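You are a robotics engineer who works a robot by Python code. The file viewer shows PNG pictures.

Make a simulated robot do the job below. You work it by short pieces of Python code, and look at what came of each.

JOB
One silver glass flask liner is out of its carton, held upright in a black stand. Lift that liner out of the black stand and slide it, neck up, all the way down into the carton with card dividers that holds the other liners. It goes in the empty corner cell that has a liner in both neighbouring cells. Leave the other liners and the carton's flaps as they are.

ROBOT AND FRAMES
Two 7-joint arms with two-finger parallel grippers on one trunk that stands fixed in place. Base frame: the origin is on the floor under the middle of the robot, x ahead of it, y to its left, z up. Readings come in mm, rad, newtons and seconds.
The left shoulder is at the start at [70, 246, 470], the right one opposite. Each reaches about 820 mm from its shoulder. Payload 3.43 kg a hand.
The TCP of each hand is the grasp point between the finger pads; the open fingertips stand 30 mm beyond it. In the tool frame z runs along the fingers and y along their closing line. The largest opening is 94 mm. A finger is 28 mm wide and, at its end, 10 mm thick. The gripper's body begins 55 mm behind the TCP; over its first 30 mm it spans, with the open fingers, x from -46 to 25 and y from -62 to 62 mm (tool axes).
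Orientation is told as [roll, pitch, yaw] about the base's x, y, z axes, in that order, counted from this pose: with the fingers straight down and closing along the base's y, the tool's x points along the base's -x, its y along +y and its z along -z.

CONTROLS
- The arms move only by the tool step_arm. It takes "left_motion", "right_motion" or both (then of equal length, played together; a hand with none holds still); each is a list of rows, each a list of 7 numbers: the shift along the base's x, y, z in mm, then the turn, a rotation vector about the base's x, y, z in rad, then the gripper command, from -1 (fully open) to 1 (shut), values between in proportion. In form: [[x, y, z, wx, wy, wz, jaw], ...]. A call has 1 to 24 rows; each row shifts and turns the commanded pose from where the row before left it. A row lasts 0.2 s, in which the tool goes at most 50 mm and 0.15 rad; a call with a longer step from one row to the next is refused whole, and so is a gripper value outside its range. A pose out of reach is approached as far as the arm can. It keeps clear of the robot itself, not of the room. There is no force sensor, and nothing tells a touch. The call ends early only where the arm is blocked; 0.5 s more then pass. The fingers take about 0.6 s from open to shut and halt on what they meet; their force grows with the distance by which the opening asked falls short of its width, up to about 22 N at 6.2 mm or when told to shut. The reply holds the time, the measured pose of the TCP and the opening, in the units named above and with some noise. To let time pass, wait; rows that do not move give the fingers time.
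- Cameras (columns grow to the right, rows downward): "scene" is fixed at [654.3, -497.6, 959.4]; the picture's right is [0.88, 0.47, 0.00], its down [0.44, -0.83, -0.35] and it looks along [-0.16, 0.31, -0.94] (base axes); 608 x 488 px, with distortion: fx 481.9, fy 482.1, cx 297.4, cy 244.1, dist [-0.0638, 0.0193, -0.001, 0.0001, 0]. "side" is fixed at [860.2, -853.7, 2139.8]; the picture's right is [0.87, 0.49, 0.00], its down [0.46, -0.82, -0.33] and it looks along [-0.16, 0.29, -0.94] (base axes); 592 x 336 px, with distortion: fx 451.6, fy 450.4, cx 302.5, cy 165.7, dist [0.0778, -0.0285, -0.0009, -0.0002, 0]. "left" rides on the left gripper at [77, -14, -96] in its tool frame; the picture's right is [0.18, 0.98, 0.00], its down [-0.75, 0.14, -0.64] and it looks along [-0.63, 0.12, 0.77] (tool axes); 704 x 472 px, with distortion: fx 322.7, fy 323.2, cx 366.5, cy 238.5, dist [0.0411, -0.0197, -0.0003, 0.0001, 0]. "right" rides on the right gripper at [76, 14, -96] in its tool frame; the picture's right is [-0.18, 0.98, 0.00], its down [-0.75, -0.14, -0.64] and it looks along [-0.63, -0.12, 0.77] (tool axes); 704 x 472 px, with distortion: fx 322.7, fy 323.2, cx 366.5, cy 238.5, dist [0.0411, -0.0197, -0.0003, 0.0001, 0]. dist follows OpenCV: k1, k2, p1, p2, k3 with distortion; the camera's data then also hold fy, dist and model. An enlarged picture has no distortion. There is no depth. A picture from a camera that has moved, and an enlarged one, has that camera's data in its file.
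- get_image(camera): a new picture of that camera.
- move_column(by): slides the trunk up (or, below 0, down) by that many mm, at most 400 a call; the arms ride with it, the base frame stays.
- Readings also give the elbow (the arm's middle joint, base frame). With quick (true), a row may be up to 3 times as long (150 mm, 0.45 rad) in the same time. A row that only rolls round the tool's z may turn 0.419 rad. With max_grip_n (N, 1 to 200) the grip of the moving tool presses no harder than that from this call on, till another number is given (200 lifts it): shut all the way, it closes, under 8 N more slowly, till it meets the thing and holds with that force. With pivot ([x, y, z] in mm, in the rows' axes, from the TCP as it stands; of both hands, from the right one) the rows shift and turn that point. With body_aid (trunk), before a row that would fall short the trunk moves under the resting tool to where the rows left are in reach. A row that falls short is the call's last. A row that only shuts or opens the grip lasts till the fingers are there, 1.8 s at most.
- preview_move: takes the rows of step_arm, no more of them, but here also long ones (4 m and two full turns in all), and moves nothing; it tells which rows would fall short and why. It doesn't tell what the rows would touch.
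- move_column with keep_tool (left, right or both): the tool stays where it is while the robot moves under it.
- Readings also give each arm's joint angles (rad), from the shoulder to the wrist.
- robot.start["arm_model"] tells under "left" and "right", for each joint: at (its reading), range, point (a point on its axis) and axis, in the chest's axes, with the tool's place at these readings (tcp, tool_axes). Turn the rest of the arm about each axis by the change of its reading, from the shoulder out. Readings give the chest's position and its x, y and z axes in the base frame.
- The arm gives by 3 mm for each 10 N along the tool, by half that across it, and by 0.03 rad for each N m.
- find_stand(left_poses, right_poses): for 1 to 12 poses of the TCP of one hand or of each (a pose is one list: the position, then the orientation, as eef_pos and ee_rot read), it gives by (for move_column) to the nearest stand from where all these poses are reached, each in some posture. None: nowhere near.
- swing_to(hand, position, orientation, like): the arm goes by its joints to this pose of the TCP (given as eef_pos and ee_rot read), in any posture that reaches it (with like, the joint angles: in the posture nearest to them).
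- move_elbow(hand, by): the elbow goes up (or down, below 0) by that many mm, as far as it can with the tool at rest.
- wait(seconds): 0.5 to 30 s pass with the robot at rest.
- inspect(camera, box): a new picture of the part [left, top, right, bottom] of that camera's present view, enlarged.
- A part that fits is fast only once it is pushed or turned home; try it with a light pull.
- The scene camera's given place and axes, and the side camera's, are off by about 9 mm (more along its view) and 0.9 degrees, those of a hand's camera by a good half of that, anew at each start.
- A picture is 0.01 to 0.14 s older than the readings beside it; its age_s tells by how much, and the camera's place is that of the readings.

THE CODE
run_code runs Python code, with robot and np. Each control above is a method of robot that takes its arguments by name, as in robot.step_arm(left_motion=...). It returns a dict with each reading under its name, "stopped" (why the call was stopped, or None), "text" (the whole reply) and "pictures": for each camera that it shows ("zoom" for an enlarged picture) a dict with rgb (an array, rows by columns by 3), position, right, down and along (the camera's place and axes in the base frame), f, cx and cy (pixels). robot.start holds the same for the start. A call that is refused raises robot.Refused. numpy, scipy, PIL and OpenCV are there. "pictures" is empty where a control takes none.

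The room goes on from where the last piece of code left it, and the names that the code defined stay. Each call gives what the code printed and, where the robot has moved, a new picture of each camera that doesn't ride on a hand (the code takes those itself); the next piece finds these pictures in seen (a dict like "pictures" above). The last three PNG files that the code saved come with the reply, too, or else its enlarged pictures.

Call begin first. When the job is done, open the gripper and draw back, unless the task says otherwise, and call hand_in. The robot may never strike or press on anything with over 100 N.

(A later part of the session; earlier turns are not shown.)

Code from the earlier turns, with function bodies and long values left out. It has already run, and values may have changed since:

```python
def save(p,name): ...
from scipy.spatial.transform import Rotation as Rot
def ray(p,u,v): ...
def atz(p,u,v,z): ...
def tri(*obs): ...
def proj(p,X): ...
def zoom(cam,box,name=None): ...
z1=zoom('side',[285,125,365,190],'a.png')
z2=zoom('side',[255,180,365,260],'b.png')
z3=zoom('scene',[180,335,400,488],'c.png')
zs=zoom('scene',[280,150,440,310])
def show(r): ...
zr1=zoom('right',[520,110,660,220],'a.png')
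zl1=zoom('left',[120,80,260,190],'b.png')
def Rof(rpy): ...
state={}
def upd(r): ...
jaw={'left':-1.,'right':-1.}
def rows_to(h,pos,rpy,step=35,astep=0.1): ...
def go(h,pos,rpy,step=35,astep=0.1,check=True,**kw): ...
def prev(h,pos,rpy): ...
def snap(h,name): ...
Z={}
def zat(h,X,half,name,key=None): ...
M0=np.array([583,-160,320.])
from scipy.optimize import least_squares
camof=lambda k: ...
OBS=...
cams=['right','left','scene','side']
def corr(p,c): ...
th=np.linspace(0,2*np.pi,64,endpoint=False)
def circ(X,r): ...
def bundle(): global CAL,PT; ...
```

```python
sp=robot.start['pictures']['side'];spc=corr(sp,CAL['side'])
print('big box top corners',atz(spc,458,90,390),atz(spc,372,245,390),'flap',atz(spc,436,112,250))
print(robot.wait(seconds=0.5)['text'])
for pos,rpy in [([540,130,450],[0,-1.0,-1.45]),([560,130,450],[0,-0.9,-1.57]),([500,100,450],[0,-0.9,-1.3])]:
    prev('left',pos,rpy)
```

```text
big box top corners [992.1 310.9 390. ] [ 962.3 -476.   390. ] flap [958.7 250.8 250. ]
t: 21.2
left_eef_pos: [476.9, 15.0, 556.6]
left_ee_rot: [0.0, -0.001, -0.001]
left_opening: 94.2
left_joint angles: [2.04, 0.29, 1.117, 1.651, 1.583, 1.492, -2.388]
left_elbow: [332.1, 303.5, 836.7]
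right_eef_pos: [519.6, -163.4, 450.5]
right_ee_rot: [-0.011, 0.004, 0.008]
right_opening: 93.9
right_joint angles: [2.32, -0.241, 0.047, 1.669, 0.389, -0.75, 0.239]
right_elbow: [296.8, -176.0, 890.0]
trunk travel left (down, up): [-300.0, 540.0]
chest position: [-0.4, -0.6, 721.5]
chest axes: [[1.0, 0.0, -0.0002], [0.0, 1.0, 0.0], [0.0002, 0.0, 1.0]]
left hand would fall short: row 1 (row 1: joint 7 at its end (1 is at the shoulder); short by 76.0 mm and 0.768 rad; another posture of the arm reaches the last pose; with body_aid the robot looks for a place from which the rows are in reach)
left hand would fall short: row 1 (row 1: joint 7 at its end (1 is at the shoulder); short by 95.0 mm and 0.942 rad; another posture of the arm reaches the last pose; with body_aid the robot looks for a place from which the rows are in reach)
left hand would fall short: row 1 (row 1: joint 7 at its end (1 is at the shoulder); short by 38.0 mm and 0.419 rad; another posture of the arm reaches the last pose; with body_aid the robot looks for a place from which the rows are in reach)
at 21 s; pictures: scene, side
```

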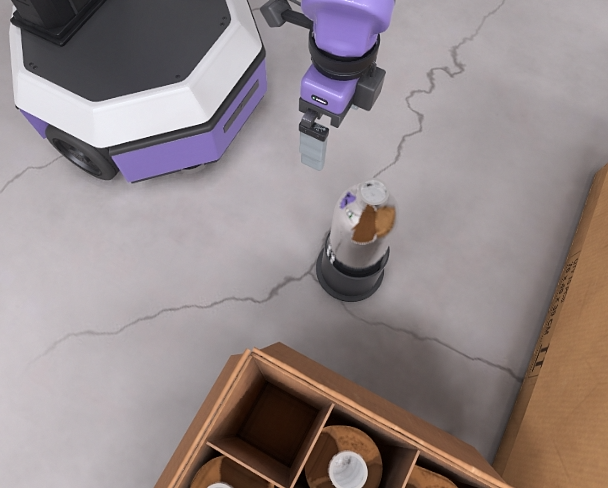

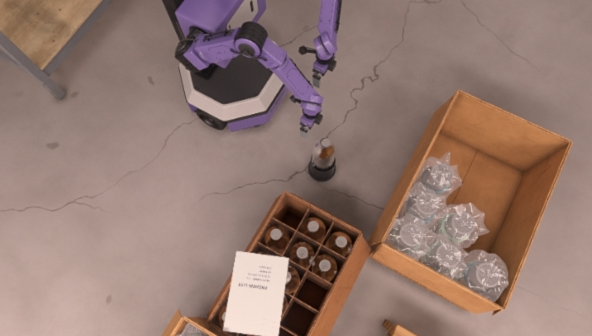

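```python
upd(robot.wait(seconds=0.5))
prev('left',[480,200,580],[0,0,0])
go('left',[480,200,580],[0,0,0])
try:
    r=upd(robot.swing_to(hand='left',position=[540,170,520],orientation=[0,-0.9,-1.45]));print(r['text'])
except robot.Refused as e: print('refused',e)
snap('left','l1')
```

```text
every row is in reach
left [476.0, 197.6, 582.0] [-0.003, -0.002, -0.002] 94.2 chest [-0.4, -0.5, 721.5] elbow [250.8, 438.1, 845.8]
t: 26.9
left_eef_pos: [540.0, 169.8, 519.9]
left_ee_rot: [0.0, -0.9, -1.45]
left_opening: 94.2
left_joint angles: [2.311, 0.264, 0.009, 1.665, 1.236, -1.121, -2.018]
left_elbow: [297.0, 321.4, 888.4]
right_eef_pos: [519.7, -163.5, 450.6]
right_ee_rot: [-0.011, 0.004, 0.008]
right_opening: 93.9
right_joint angles: [2.32, -0.223, 0.061, 1.669, 0.354, -0.749, 0.262]
right_elbow: [294.9, -179.3, 894.1]
trunk travel left (down, up): [-300.0, 540.0]
chest position: [0.2, 0.7, 719.9]
chest axes: [[1.0, 0.0, -0.0001], [0.0, 1.0, -0.0001], [0.0001, 0.0001, 1.0]]
at 27 s; pictures: scene, side, l1.png
```

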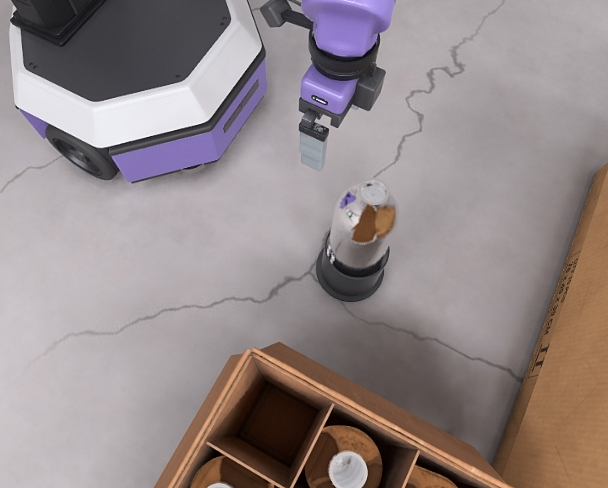

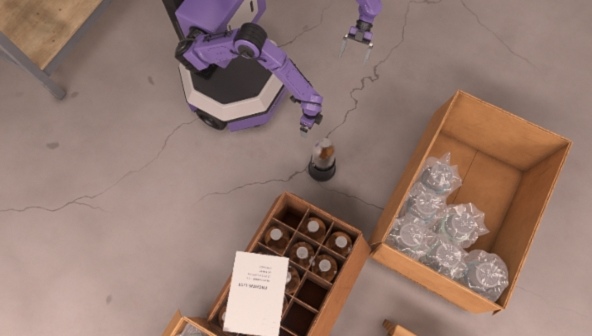

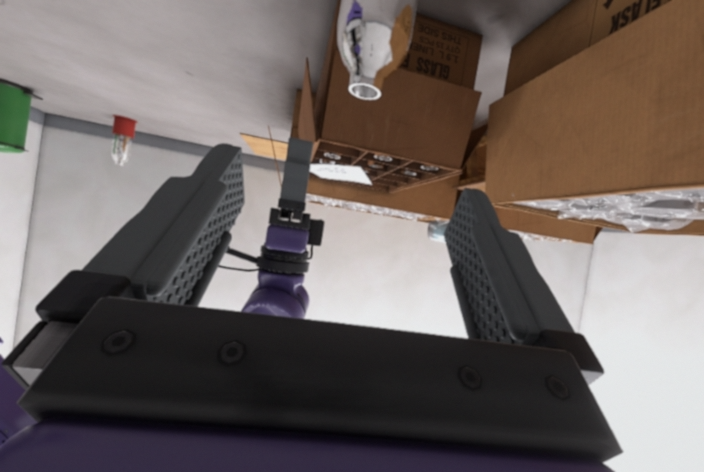

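```python
prev('left',[560,110,350],[0,-0.8,-1.5])
go('left',[560,110,350],[0,-0.8,-1.5])
p=snap('left','l2')
za=zat('left',[593,-159,295],55,'a.png','L2')
zb=zat('left',[593,-159,170],130,'b.png','L3')
```

```text
every row is in reach
left [559.9, 112.1, 353.6] [-0.007, -0.801, -1.501] 94.2 chest [0.1, 0.0, 718.9] elbow [355.7, 271.9, 758.3]
at 29 s; pictures: scene, side, l2.png, a.png, b.png
```

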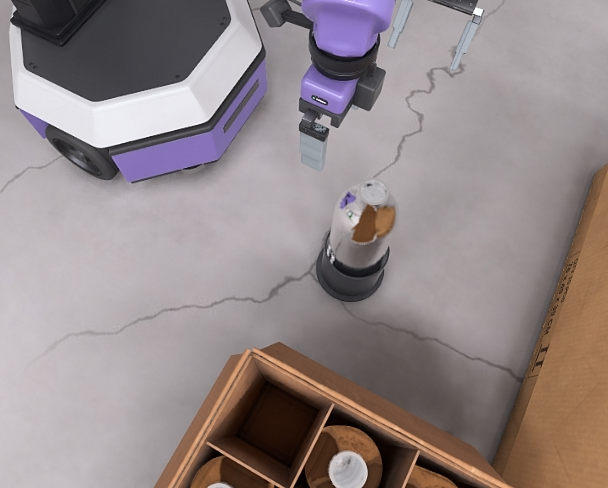

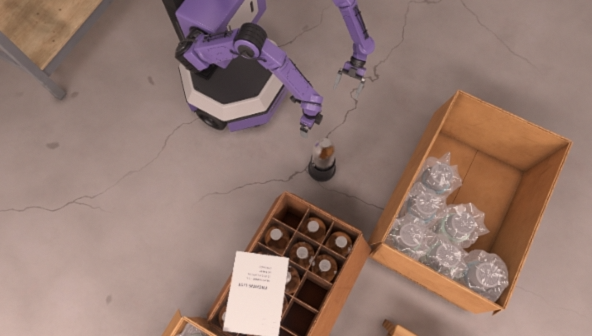

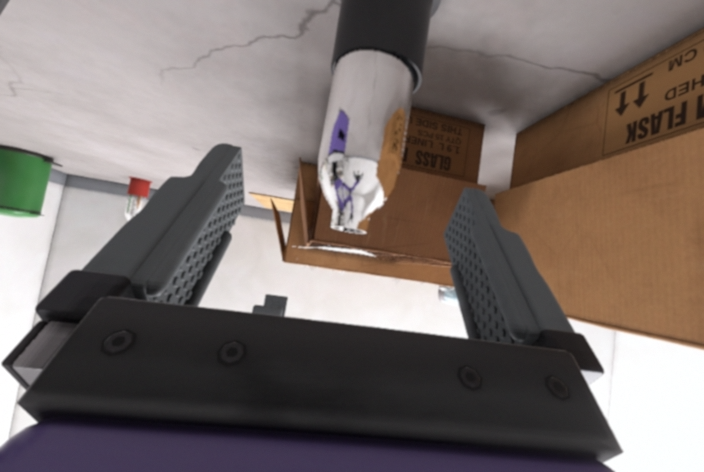

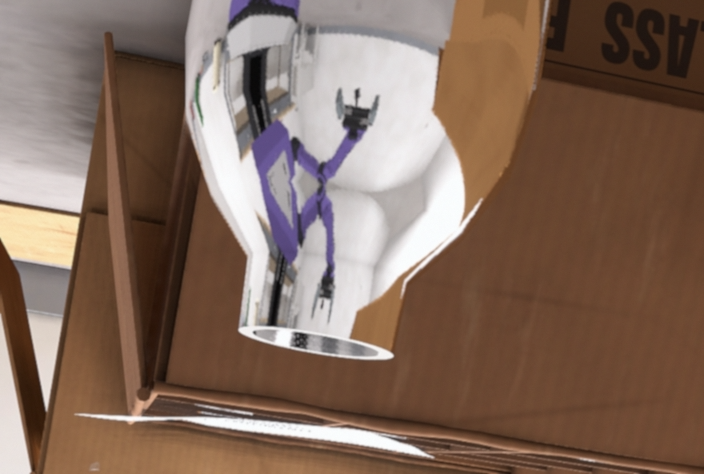

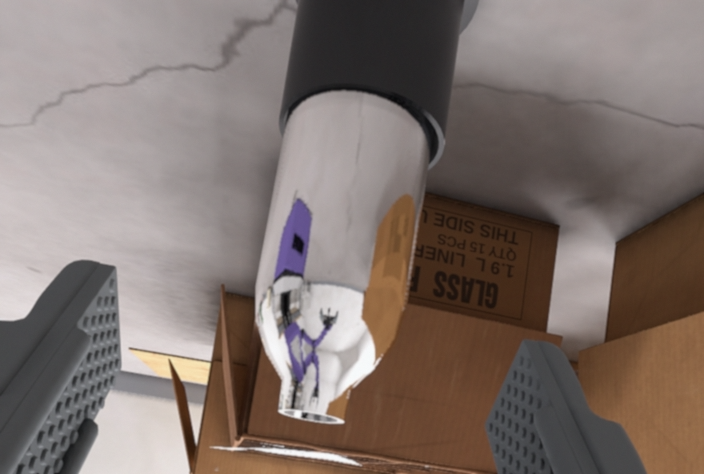

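```python
OBS['L2']=dict(mouth=(316,342))
bundle()
M=PT['mouth']
def onplane(p,u,v,X):
    o,w=ray(p,u,v);n=np.array(X)-o;n[2]=0;n/=np.linalg.norm(n)
    Q=o+w*((np.array(X)-o)@n)/(w@n);t=np.array([-n[1],n[0],0])
    return np.array([(Q-X)@t,Q[2]])
a=corr(za,CAL['left']);b=corr(zb,CAL['left'])
for n,q in dict(rimL=(238,329),rimR=(394,356),neckL=(247,256),neckR=(405,282),shL=(205,170),shR=(481,200),bodyL=(186,110),bodyR=(526,120),bL=(188,20),bR=(546,40)).items(): print(n,onplane(a,*q,M))
for n,q in dict(l=(284,135),r=(428,165),l2=(262,265),r2=(414,270),stL=(279,122),stR=(444,150)).items(): print(n,onplane(b,*q,M))
s=corr(zs,CAL['scene']); print('stand base',atz(s,273,360,5), 'stand top ctr', [atz(s,294,298,z) for z in (100,110,120)])
c=corr(Z['A1'],CAL['right'])
c3=corr(z3,CAL['scene'])
print('inner corner',tri((c,466,158),(c3,203,93),(corr(Z['A3'],CAL['right']),590,197)))
print('floor',[atz(c3,*q,8) for q in ((240,158),(384,238),(305,402),(158,313))])
print('rim fold',tri((c,486,148),(c3,208,70),(corr(Z['A3'],CAL['right']),606,204)))
```

```text
A0 div1 [-0.5 -0.2]; A0 div2 [-0.4 -0.5]; A0 cross [-0.3  0.5]; A0 nb1 [-0.3  0.5]; A0 nb2 [0.1 0.5]; A0 nb3 [ 0.1 -0.4]; A1 div1 [-0.1 -0.6]; A1 div2 [-0.4 -0.5]; A1 cross [-0.3 -0.6]; A1 nb1 [-0.1 -0.5]; A1 nb2 [-1.1 -0.3]; A2 div2 [ 0.7 -0.3]; A2 cross [ 0.9 -0. ]; A2 nb2 [ 0.9 -0.2]; A2 nb3 [0.4 0.4]; A3 div1 [0.1 1.3]; A3 div2 [0.8 0.9]; A3 cross [0.9 0.2]; A3 nb1 [0.3 0.7]; A3 nb2 [ 0.7 -0. ]; A3 nb3 [-0.1 -0.2]; A4 div1 [-0.3 -0.5]; A4 div2 [-0.8  0.5]; A4 cross [-0.6 -0.1]; A4 nb1 [ 0.1 -0.6]; A4 nb2 [-0.1 -0.2]; B0 mouth [-0.1  0.3]; B1 mouth [-0.  -0.2]; B2 mouth [-0.3 -0.3]; L1 mouth [0.1 0.1]; S3 div1 [0.3 0.1]; S3 div2 [ 0.3 -0.2]; S3 cross [ 0.  -0.3]; S3 nb1 [-0.3  0.2]; Ss mouth [-0.3  0.2]; D2 div1 [ 0.3 -0. ];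 D2 div2 [-0.7  0.2]; D2 cross [-0.4  0.7]; D2 nb1 [0.3 0.5]; D2 nb2 [ 0.1 -0.1]; D2 nb3 [-0.1 -0.2]; D1 mouth [ 0.4 -0.9]; L2 mouth [ 0.1 -0. ]; 
right [ 1.1  1.2 -0.6] [-0.63, -0.45, 0.04]
left [3.8 0.9 1.8] [-0.07, 0.29, -0.01]
scene [-1.6 -4.6 13.1] [0.54, -0.21, -0.01]
side [ -0.7   2.8 -11.6] [-0.22, 0.23, 0.38]
cross [ 672.6 -560.3  331. ] [0.7 0.6 2.7]
div1 [ 673.4 -448.7  330.4] [0.7 0.6 2.6]
div2 [ 561.2 -560.2  330.8] [0.5 0.6 2.7]
mouth [ 592.6 -159.   326.6] [0.8 0.7 2.1]
nb1 [ 723.9 -508.7  328.4] [0.8 0.6 2.7]
nb2 [ 607.3 -611.5  328.5] [0.6 0.7 2.8]
nb3 [ 734.4 -623.8  328.7] [0.9 0.8 2.7]
rimL [-22.5 326. ]
rimR [ 22.5 327.2]
neckL [-23.  304.9]
neckR [ 22.7 305.7]
shL [-38.4 282.1]
shR [ 41.3 278.8]
bodyL [-46.3 265.7]
bodyR [ 51.2 253.4]
bL [-49.6 239.6]
bR [ 53.9 228.9]
l [-46.  136.8]
r [ 55.7 140.6]
l2 [-47.4 229.8]
r2 [ 55.6 216.6]
stL [-50.7 128.2]
stR [ 65.5 127.9]
stand base [ 597.2 -172.3    5. ] stand top ctr [array([ 596.1, -161.9,  100. ]), array([ 596.7, -165.7,  110. ]), array([ 597.3, -169.6,  120. ])]
inner corner (array([ 558.6, -446.4,  333.3]), [0.3, 0.3, 0.2])
floor [array([ 555.9, -448.8,    8. ]), array([ 668.3, -448.1,    8. ]), array([ 669.4, -562.6,    8. ]), array([ 557. , -561.8,    8. ])]
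rim fold (array([ 556.3, -437.2,  332.7]), [0.4, 1.7, 1.4])
at 29 s; pictures: none, as the robot has not moved
```

```python
PIT=-0.26
d=np.array([np.sin(-PIT),0,-np.cos(PIT)])
G=np.array([M[0],M[1],317.])-d*19.5
print(G)
print(robot.find_stand(right_poses=[[611,-504,700,0,PIT,0],[611,-504,337,0,PIT,0]])['text'])
go('right',G+[0,0,95],[0,PIT,0])
go('right',G+[0,0,40],[0,PIT,0],step=20)
go('right',G+[0,0,40],[0,PIT,0],step=20)
snap('right','a')
zc=zat('left',[593,-159,330],55,'b.png')
zd=zat('right',M,110,'c.png','B3')
```

```text
[ 587.6 -159.   335.8]
by: 0.0
right [587.3, -160.2, 430.4] [0.003, -0.262, -0.002] 93.9 chest [0.1, 0.1, 718.9] elbow [313.0, -179.7, 861.2]
right [587.6, -159.0, 376.3] [0.003, -0.262, -0.002] 93.9 chest [0.1, 0.0, 718.9] elbow [332.2, -176.2, 825.8]
right [587.4, -159.4, 376.1] [0.003, -0.262, -0.002] 93.9 chest [0.1, 0.0, 718.9] elbow [332.2, -176.2, 825.8]
at 31 s; pictures: scene, side, a.png, b.png, c.png
```

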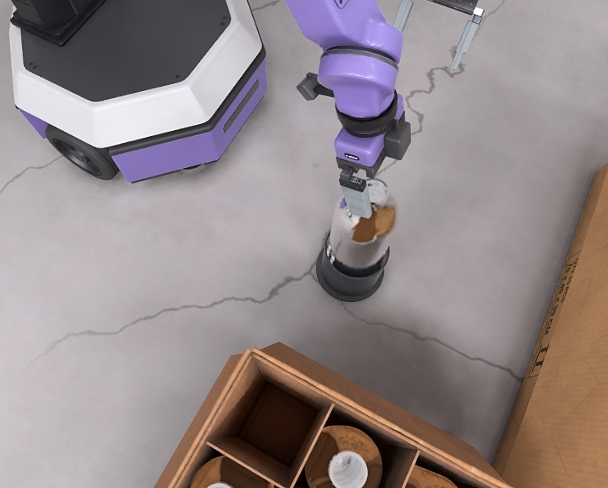

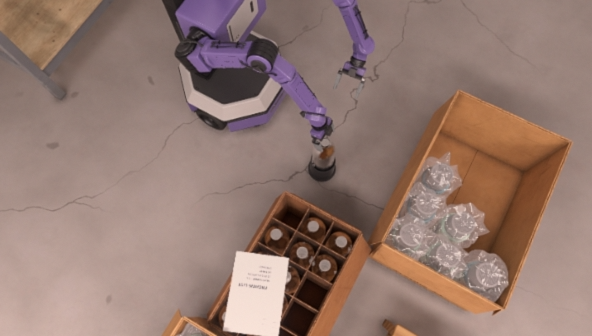

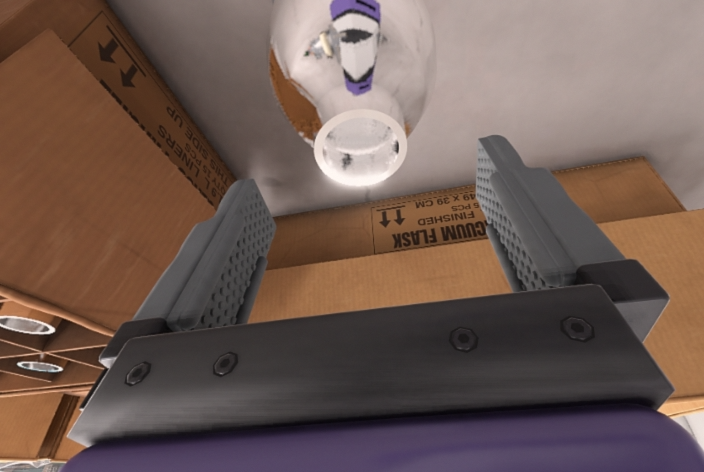

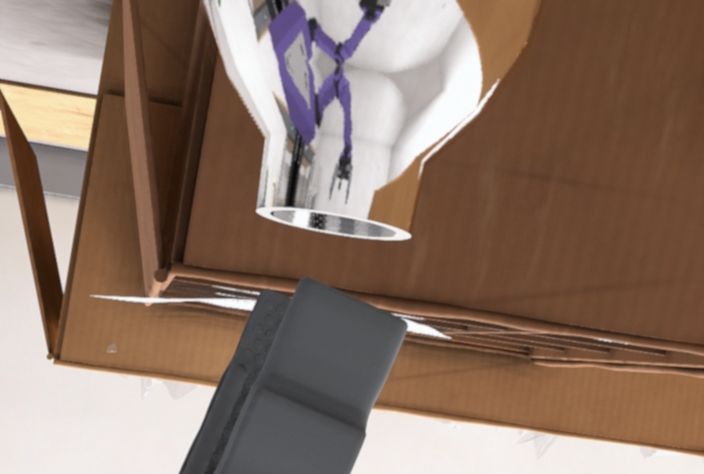

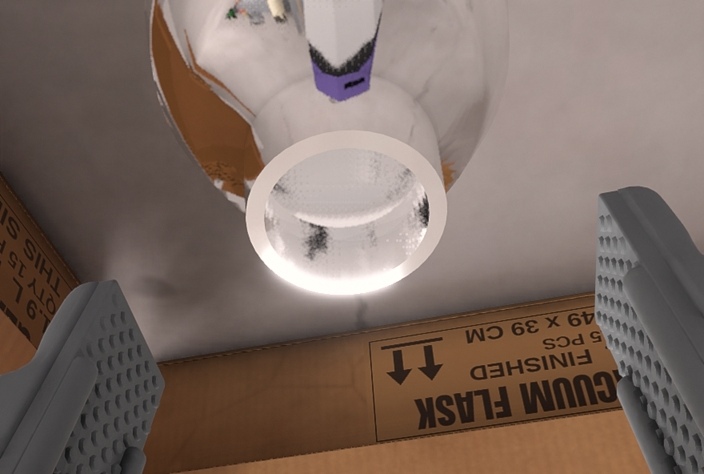

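```python
def aty(p,u,v,y):
    o,w=ray(p,u,v); return o+w*(y-o[1])/w[1]
c=corr(zc,CAL['left'])
print('near tip',aty(c,302,278,-107),aty(c,406,320,-107),'far tip',aty(c,261,290,-207))
print('rim',aty(c,256,210,-159),aty(c,411,237,-159))
tcp=np.array(state['right_eef_pos']);Rt=Rof(state['right_ee_rot'])
print('expected tips',[tcp+Rt@[sx*14,47,30] for sx in(1,-1)])
c=corr(zd,CAL['right'])
print('mouth in right',atz(c,346,212,M[2]))
for n,q,s in (('tip -y near',(118,282),-1),('tip +y near',(600,194),1),('tip -y far',(164,374),-1),('tip +y far',(597,311),1)):
    o,w=ray(c,*q);o=Rt.T@(o-tcp);w=Rt.T@w
    print(n,o+w*(30-o[2])/w[2])
```

```text
near tip [ 579.8 -107.   346.6] [ 606.9 -107.   353.1] far tip [ 579.  -207.   346.5]
rim [ 570.2 -159.   326.6] [ 615.2 -159.   327.4]
expected tips [array([ 581.7, -112.3,  343.6]), array([ 608.8, -112.4,  350.9])]
mouth in right [ 589.1 -159.9  326.6]
tip -y near [ 13.2 -48.8  30. ]
tip +y near [13.8 49.9 30. ]
tip -y far [-11.8 -48.3  30. ]
tip +y far [-13.  50.  30.]
at 31 s; pictures: none, as the robot has not moved
```

```python
G=np.array([587.8,-160,334.8])
go('right',G,[0,PIT,0],step=12)
jaw['right']=-0.28
r=upd(robot.step_arm(right_motion=[[0,0,0,0,0,0,jaw['right']]]*3));show(r)
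snap('right','a')
zc=zat('left',[593,-159,320],55,'b.png')
zd=zat('right',M,110,'c.png')
```

```text
right [586.3, -157.5, 333.7] [-0.002, -0.254, -0.002] 93.9 chest [0.1, 0.0, 718.9] elbow [342.7, -169.5, 791.2]
{'stopped': None, 't': 33.5, 'left_eef_pos': [560.0, 112.2, 353.6], 'left_ee_rot': [-0.005, -0.8, -1.498], 'left_elbow': [355.7, 271.9, 758.3], 'right_eef_pos': [586.5, -157.5, 333.4], 'right_ee_rot': [-0.003, -0.253, 0.007], 'right_opening': 59.9, 'right_joint angles': [1.929, -0.258, -0.023, 1.391, 0.26, -0.328, 0.159], 'right_elbow': [342.8, -173.5, 790.4], 'chest position': [0.1, 0.0, 718.9]}
at 34 s; pictures: scene, side, a.png, b.png, c.png
```

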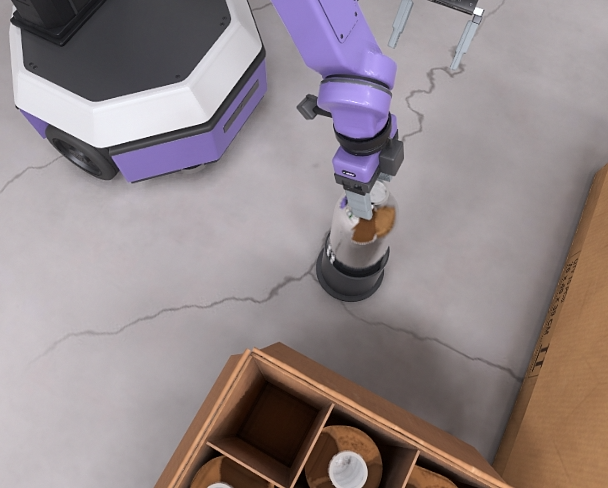

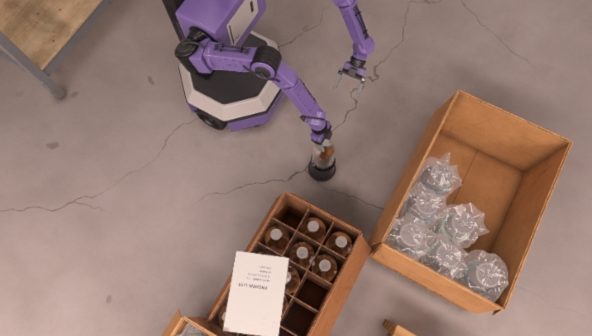

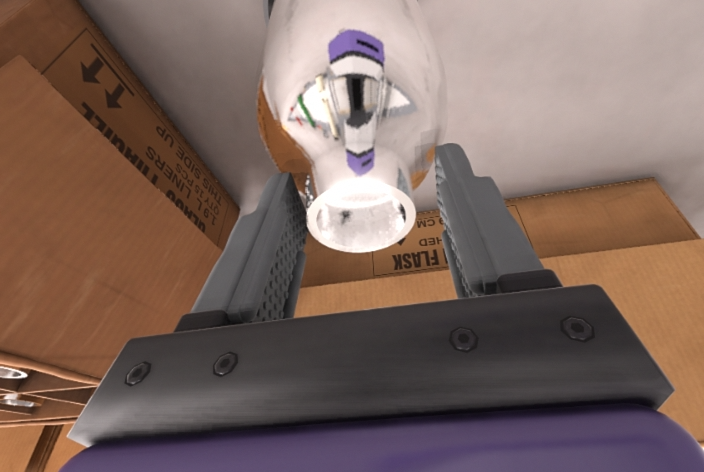

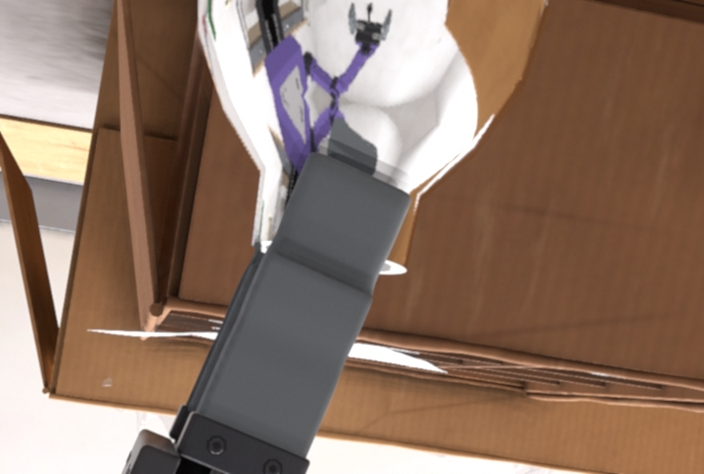

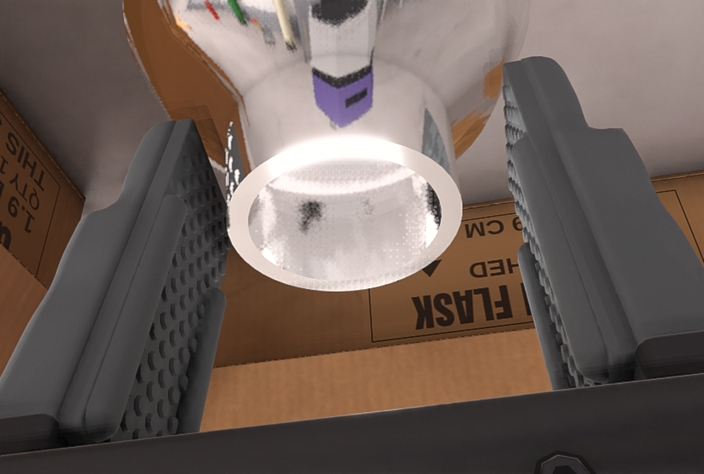

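```python
r=upd(robot.step_arm(right_motion=[[0.3,-3.2,0.8,0,0,0,jaw['right']],[0,0,0,0,0,0,jaw['right']]]));show(r)
jaw['right']=1.0
r=upd(robot.step_arm(right_motion=[[0,0,0,0,0,0,1.0]]*4,max_grip_n=22));show(r)
snap('right','a')
zc=zat('left',[593,-159,320],55,'b.png')
zd=zat('right',M,110,'c.png'); zgrip=zd
```

```text
{'stopped': None, 't': 34.1, 'left_eef_pos': [560.0, 112.2, 353.6], 'left_ee_rot': [-0.005, -0.801, -1.498], 'left_elbow': [355.7, 271.9, 758.3], 'right_eef_pos': [588.1, -160.8, 334.0], 'right_ee_rot': [-0.001, -0.253, 0.007], 'right_opening': 59.9, 'right_joint angles': [1.93, -0.246, -0.023, 1.391, 0.257, -0.33, 0.152], 'right_elbow': [347.0, -174.6, 785.5], 'chest position': [0.1, -0.1, 718.9]}
{'stopped': None, 't': 35.2, 'left_eef_pos': [559.9, 112.2, 353.6], 'left_ee_rot': [-0.005, -0.801, -1.497], 'left_elbow': [355.7, 271.9, 758.3], 'right_eef_pos': [588.3, -161.0, 334.1], 'right_ee_rot': [-0.006, -0.254, 0.004], 'right_opening': 44.4, 'right_joint angles': [1.93, -0.255, -0.028, 1.389, 0.26, -0.333, 0.162], 'right_elbow': [341.4, -174.8, 791.7], 'chest position': [0.1, 0.0, 718.9]}
at 35 s; pictures: scene, side, a.png, b.png, c.png
```

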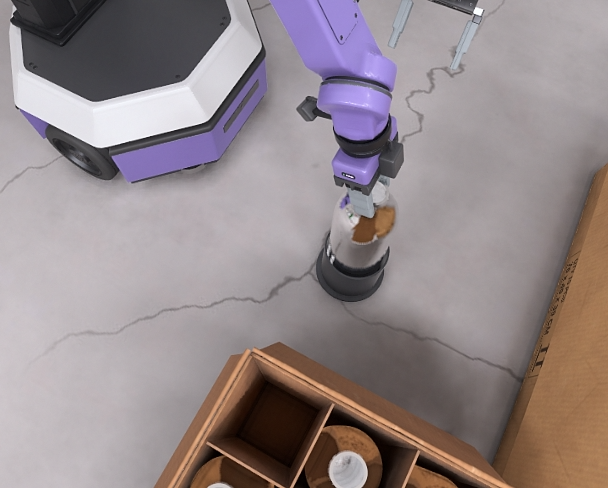

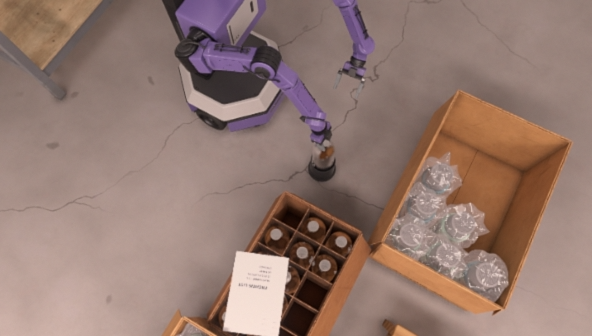

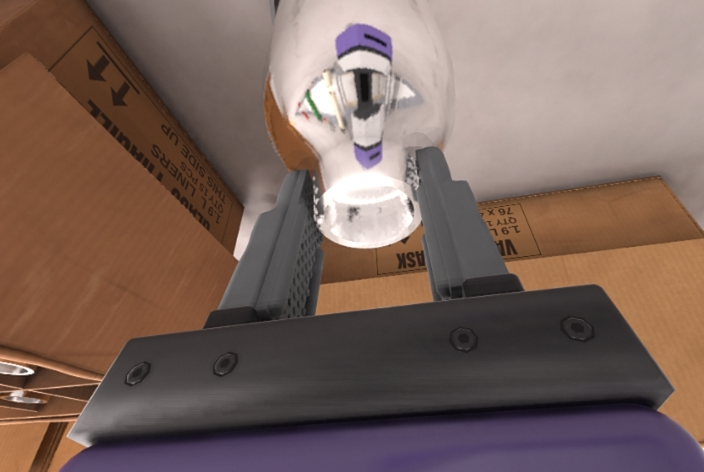

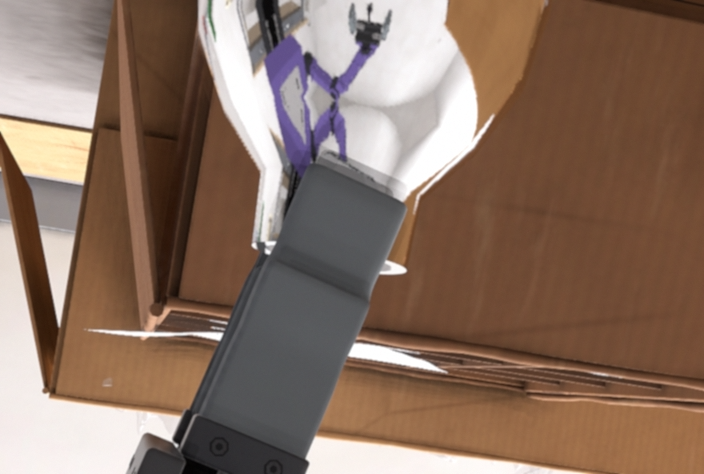

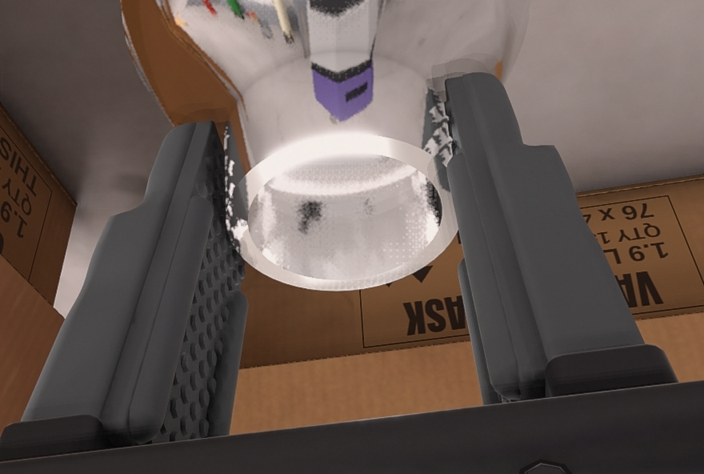

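```python
grip_tcp=np.array(state['right_eef_pos']);grip_rot=np.array(state['right_ee_rot'])
BOXR=[230,10,500,270]
g0=zoom('right',BOXR)
r=upd(robot.step_arm(right_motion=[[0,0,3,0,0,0,1]]+[[0.3,0,5.5,0,0,0,1]]*4));show(r)
g1=zoom('right',BOXR,'a.png')
zb=zat('left',[593,-159,170],140,'b.png')
zoom('scene',[280,150,440,310],'c.png');
```

```text
{'stopped': None, 't': 36.7, 'left_eef_pos': [560.1, 112.2, 353.4], 'left_ee_rot': [-0.008, -0.799, -1.499], 'left_elbow': [355.7, 271.9, 758.3], 'right_eef_pos': [589.0, -162.0, 358.6], 'right_ee_rot': [-0.005, -0.252, 0.004], 'right_opening': 44.4, 'right_joint angles': [2.005, -0.246, -0.012, 1.436, 0.265, -0.365, 0.164], 'right_elbow': [334.4, -178.0, 811.5], 'chest position': [0.4, -0.1, 718.9]}
at 37 s; pictures: scene, side, a.png, b.png, c.png
```

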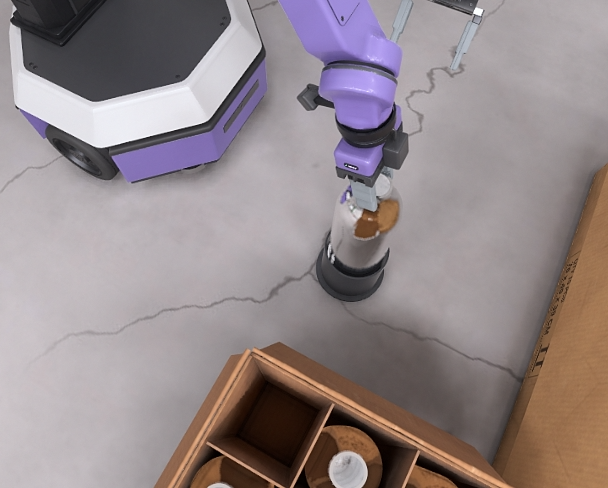

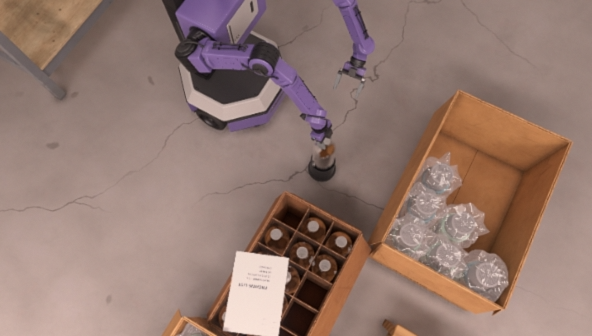

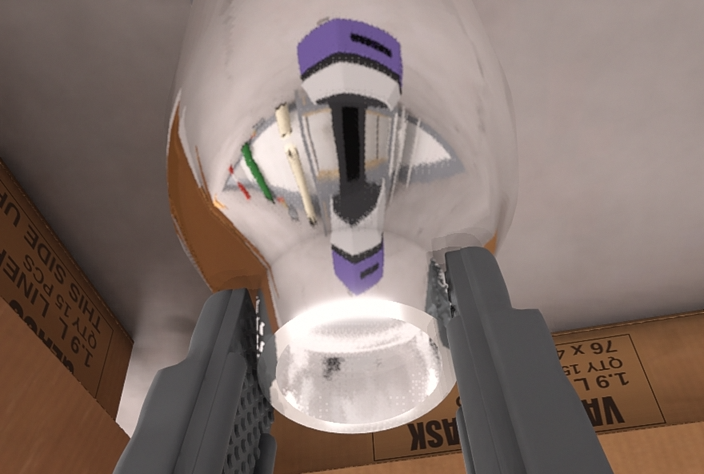

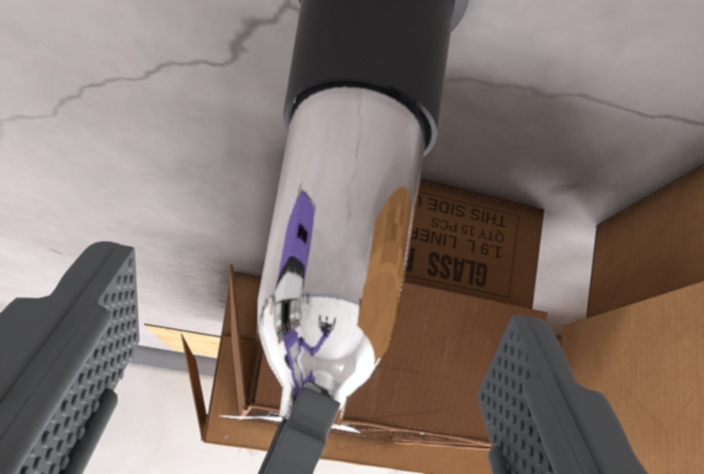

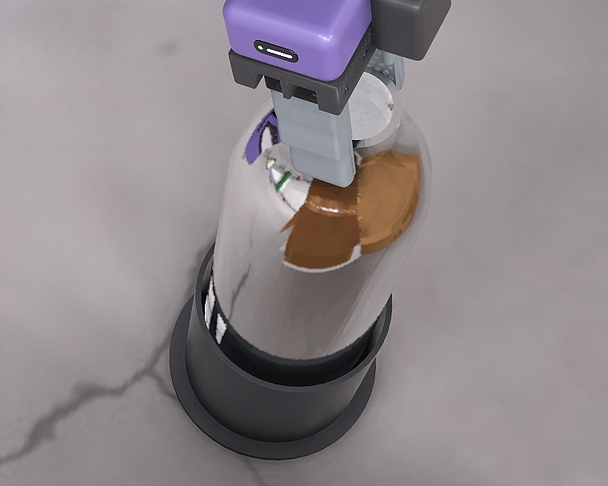

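```python
r=upd(robot.step_arm(right_motion=[[0.4,-0.4,10,0,0,0,1]]*6));show(r)
zoom('scene',[280,150,440,310],'a.png');
r=upd(robot.step_arm(right_motion=[[0.2,-0.2,10,0,0,0,1]]*10));show(r)
g2=zoom('right',BOXR,'b.png')
snap('left','c');
```

```text
{'stopped': None, 't': 38.3, 'left_eef_pos': [560.1, 112.2, 353.3], 'left_ee_rot': [-0.006, -0.8, -1.497], 'left_elbow': [355.7, 271.9, 758.3], 'right_eef_pos': [591.3, -162.7, 419.4], 'right_ee_rot': [-0.005, -0.252, 0.004], 'right_opening': 44.4, 'right_joint angles': [2.169, -0.237, 0.014, 1.518, 0.281, -0.456, 0.188], 'right_elbow': [317.8, -177.3, 855.4], 'chest position': [0.4, -0.1, 718.9]}
{'stopped': None, 't': 40.7, 'left_eef_pos': [560.1, 112.2, 353.3], 'left_ee_rot': [-0.006, -0.8, -1.497], 'left_elbow': [355.7, 271.9, 758.3], 'right_eef_pos': [594.9, -165.4, 517.7], 'right_ee_rot': [-0.005, -0.252, 0.004], 'right_opening': 44.4, 'right_joint angles': [2.405, -0.211, 0.042, 1.576, 0.312, -0.66, 0.246], 'right_elbow': [281.3, -180.5, 908.9], 'chest position': [0.4, -0.1, 718.9]}
at 41 s; pictures: scene, side, a.png, b.png, c.png
```

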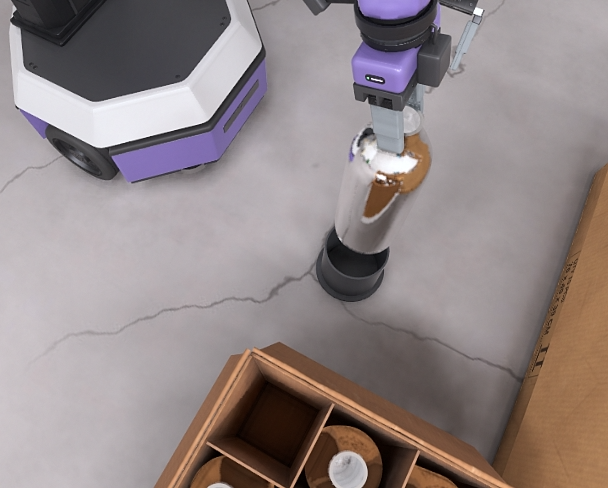

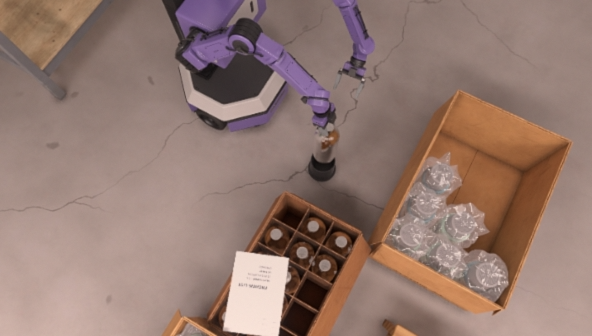

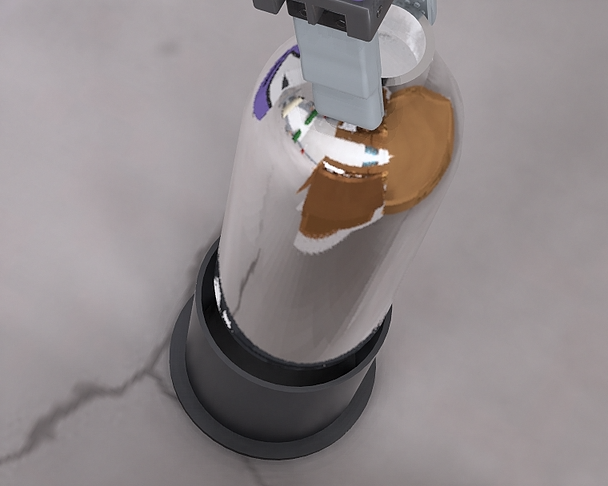

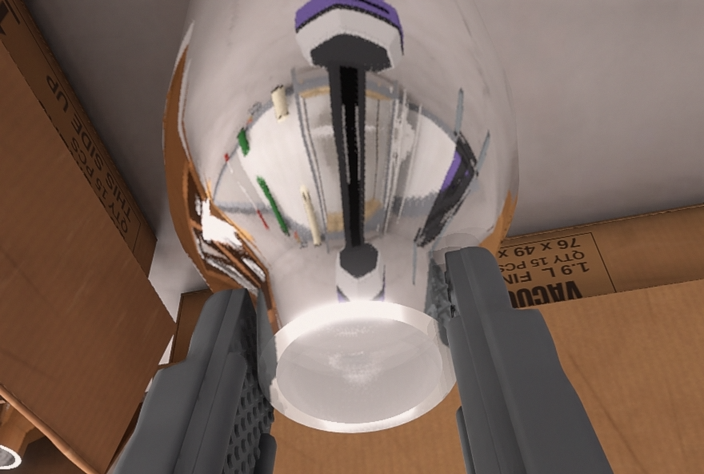

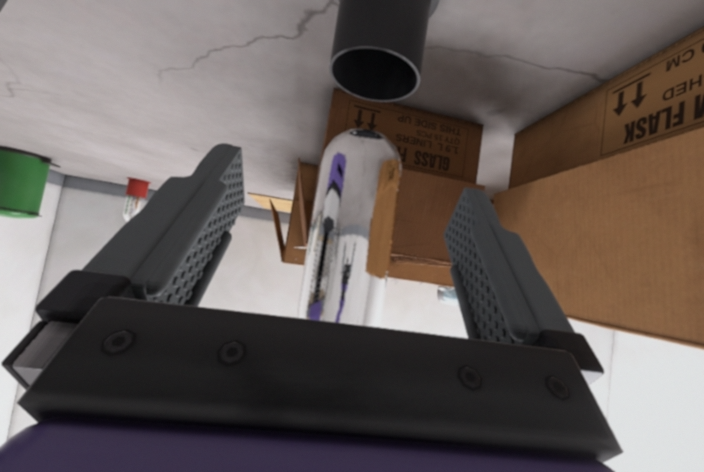

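```python
prev('right',[595,-165,720],[0,-0.252,0])
go('right',[595,-165,720],[0,-0.252,0],step=15)
prev('left',[570,170,600],[0,-1.1,-1.5])
go('left',[570,170,600],[0,-1.1,-1.5])
upd(robot.wait(seconds=0.5))
snap('left','c')
H1=zat('left',[600,-165,560],150,'a.png'); H1['tcp']=np.array(state['right_eef_pos']);H1['rot']=np.array(state['right_ee_rot'])
snap('right','b');show(state)
```

```text
every row is in reach
right [592.0, -165.7, 721.6] [0.001, -0.259, 0.002] 44.3 chest [1.4, -0.5, 719.7] elbow [214.0, -197.7, 968.3]
every row is in reach
left [568.3, 170.7, 597.3] [0.007, -1.098, -1.503] 94.2 chest [0.9, 0.0, 719.7] elbow [286.8, 346.9, 885.9]
{'stopped': None, 't': 46.6, 'left_eef_pos': [568.2, 170.8, 597.4], 'left_ee_rot': [0.009, -1.1, -1.506], 'left_elbow': [286.6, 349.2, 884.8], 'right_eef_pos': [591.7, -166.1, 721.8], 'right_ee_rot': [0.0, -0.258, 0.004], 'right_opening': 44.3, 'right_joint angles': [2.717, -0.161, 0.058, 1.405, 0.442, -1.227, 0.431], 'right_elbow': [214.0, -197.7, 968.3], 'chest position': [0.7, 0.1, 719.7]}
at 47 s; pictures: scene, side, c.png, a.png, b.png
```

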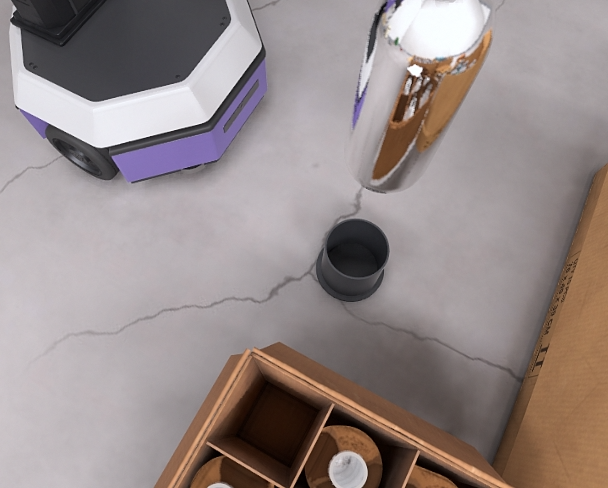

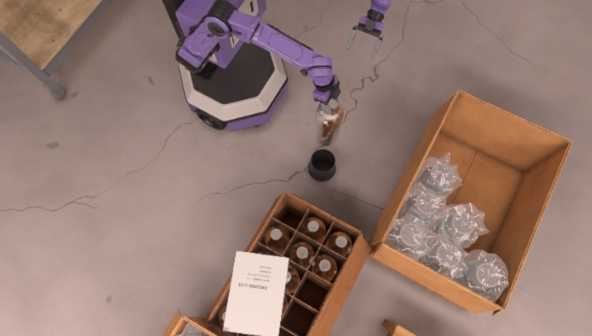

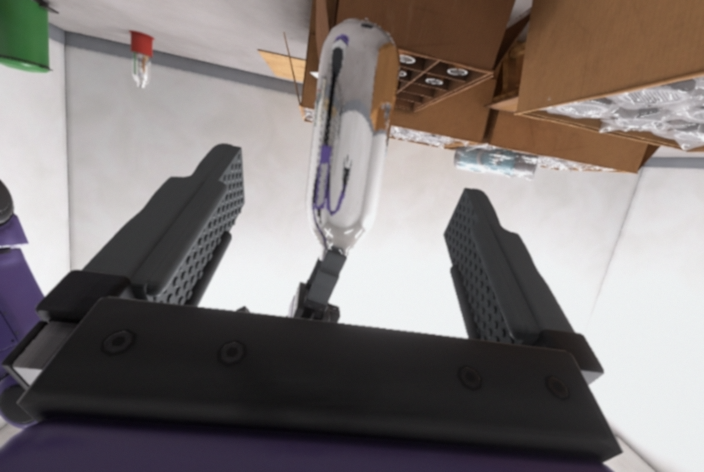

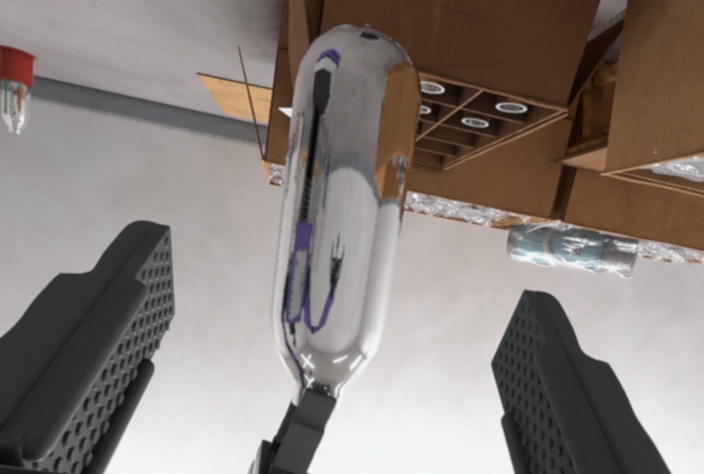

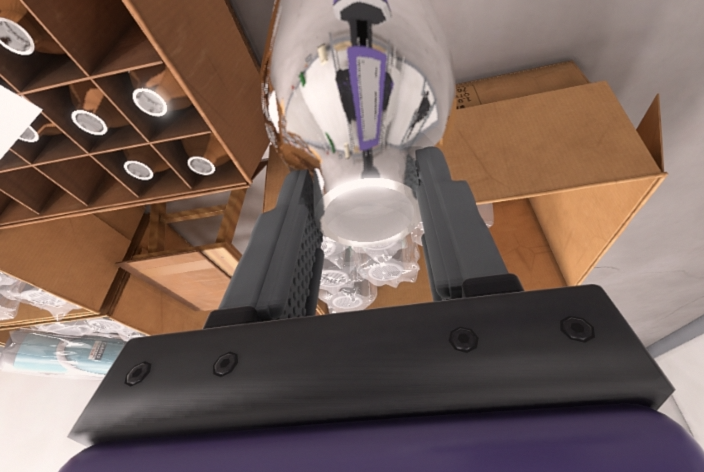

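```python
def hz(X,half,name,cam='left'):
    z=zat(cam,X,half,name);z['tcp']=np.array(state['right_eef_pos']);z['rot']=np.array(state['right_ee_rot']);z['cam']=cam;return z
H2=hz([600,-165,450],55,'a.png')
H3=hz([600,-165,650],55,'b.png')
H4=hz([600,-165,500],100,'c.png','scene')
```

```text
at 47 s; pictures: a.png, b.png, c.png
```

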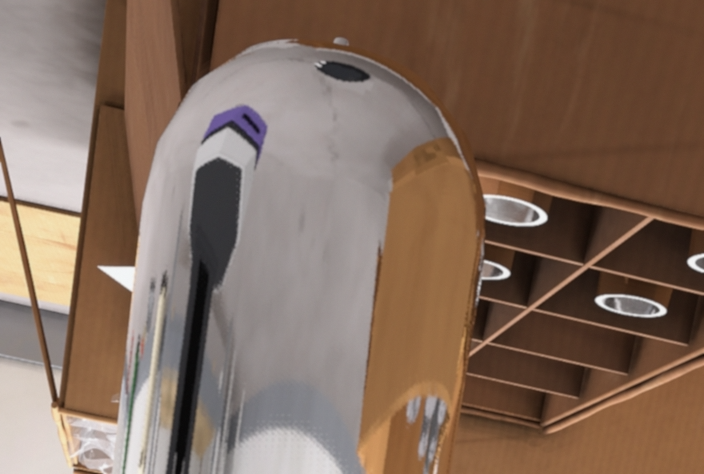

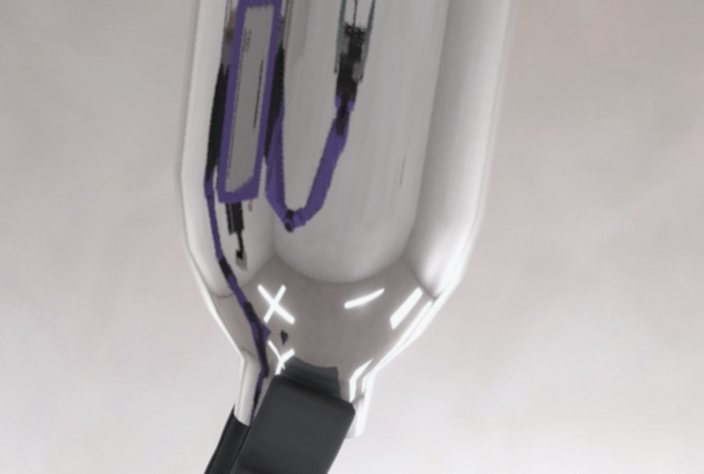

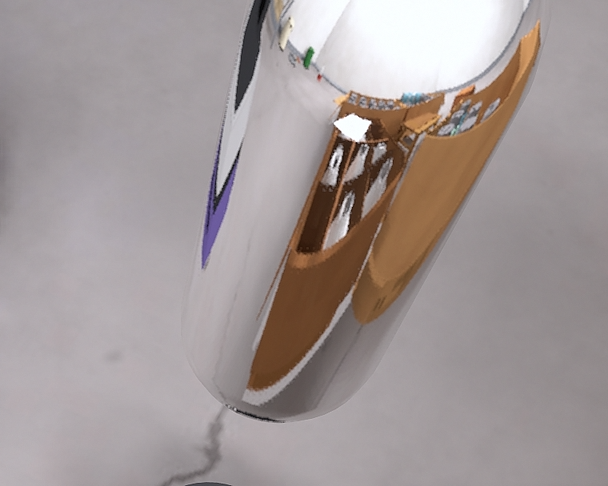

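```python
a=corr(H2,CAL['left']);b=corr(H3,CAL['left'])
X0=np.array([596.5,-166,500.])
print('pip',aty(a,342,37,-166))
for n,p,q1,q2 in (('low',a,(135,250),(478,295)),('low2',a,(117,420),(457,455)),('up',b,(181,150),(494,180)),('neck',b,(239,390),(367,408))):
    print(n,onplane(p,*q1,X0),onplane(p,*q2,X0))
print(state['right_eef_pos'])
prev('right',[611,-503,722],[0,-0.258,0])
prev('left',[300,-60,600],[0,-1.0,-0.5])
prev('left',[330,-150,520],[0,-0.9,-0.8])
```

```text
pip [ 594.2 -166.   398.9]
low [-54.1 465.8] [ 49.7 460. ]
low2 [-53.4 514.1] [ 51.7 506.4]
up [-50.2 629.9] [ 52.6 623.7]
neck [-21.1 707.6] [ 22.8 707.6]
[591.7, -166.1, 721.8]
every row is in reach
left hand would fall short: row 1 (row 1: joint 4 at its end (1 is at the shoulder); short by 134.0 mm and 0.367 rad; the last pose is in reach with the trunk moved by -150.0 mm; with body_aid the robot looks for a place from which the rows are in reach)
every row is in reach
at 47 s; pictures: scene, side
```

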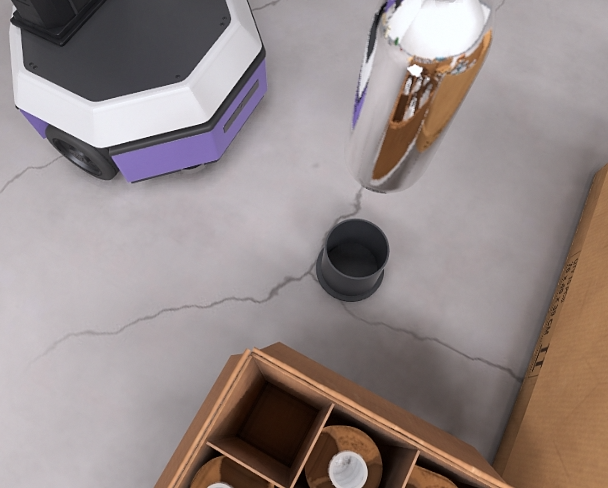

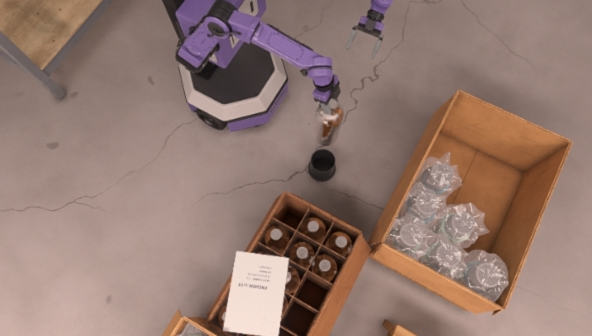

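```python
go('right',[611,-503,720],[0,-0.262,0],step=15)
prev('left',[590,-60,520],[0,-0.9,-1.55])
go('left',[590,-60,520],[0,-0.9,-1.55])
upd(robot.wait(seconds=0.5));show(state)
snap('right','b')
I1=hz([615,-503,380],50,'a.png')
I2=hz([615,-503,650],50,'c.png')
```

```text
right [612.7, -502.4, 718.6] [0.006, -0.262, -0.006] 44.3 chest [0.8, -0.2, 719.7] elbow [254.9, -368.8, 905.2]
every row is in reach
left [590.8, -61.6, 520.4] [0.001, -0.904, -1.55] 94.2 chest [-0.1, 0.2, 721.0] elbow [332.4, 194.5, 833.4]
{'stopped': None, 't': 55.4, 'left_eef_pos': [590.8, -61.7, 520.8], 'left_ee_rot': [0.001, -0.904, -1.55], 'left_elbow': [332.4, 194.5, 833.4], 'right_eef_pos': [611.7, -501.9, 719.6], 'right_ee_rot': [0.005, -0.261, -0.006], 'right_opening': 44.3, 'right_joint angles': [2.478, 0.417, -0.188, 0.932, 0.326, -1.454, 0.009], 'right_elbow': [256.4, -371.9, 908.5], 'chest position': [-0.1, 0.2, 721.0]}
at 55 s; pictures: scene, side, b.png, a.png, c.png
```

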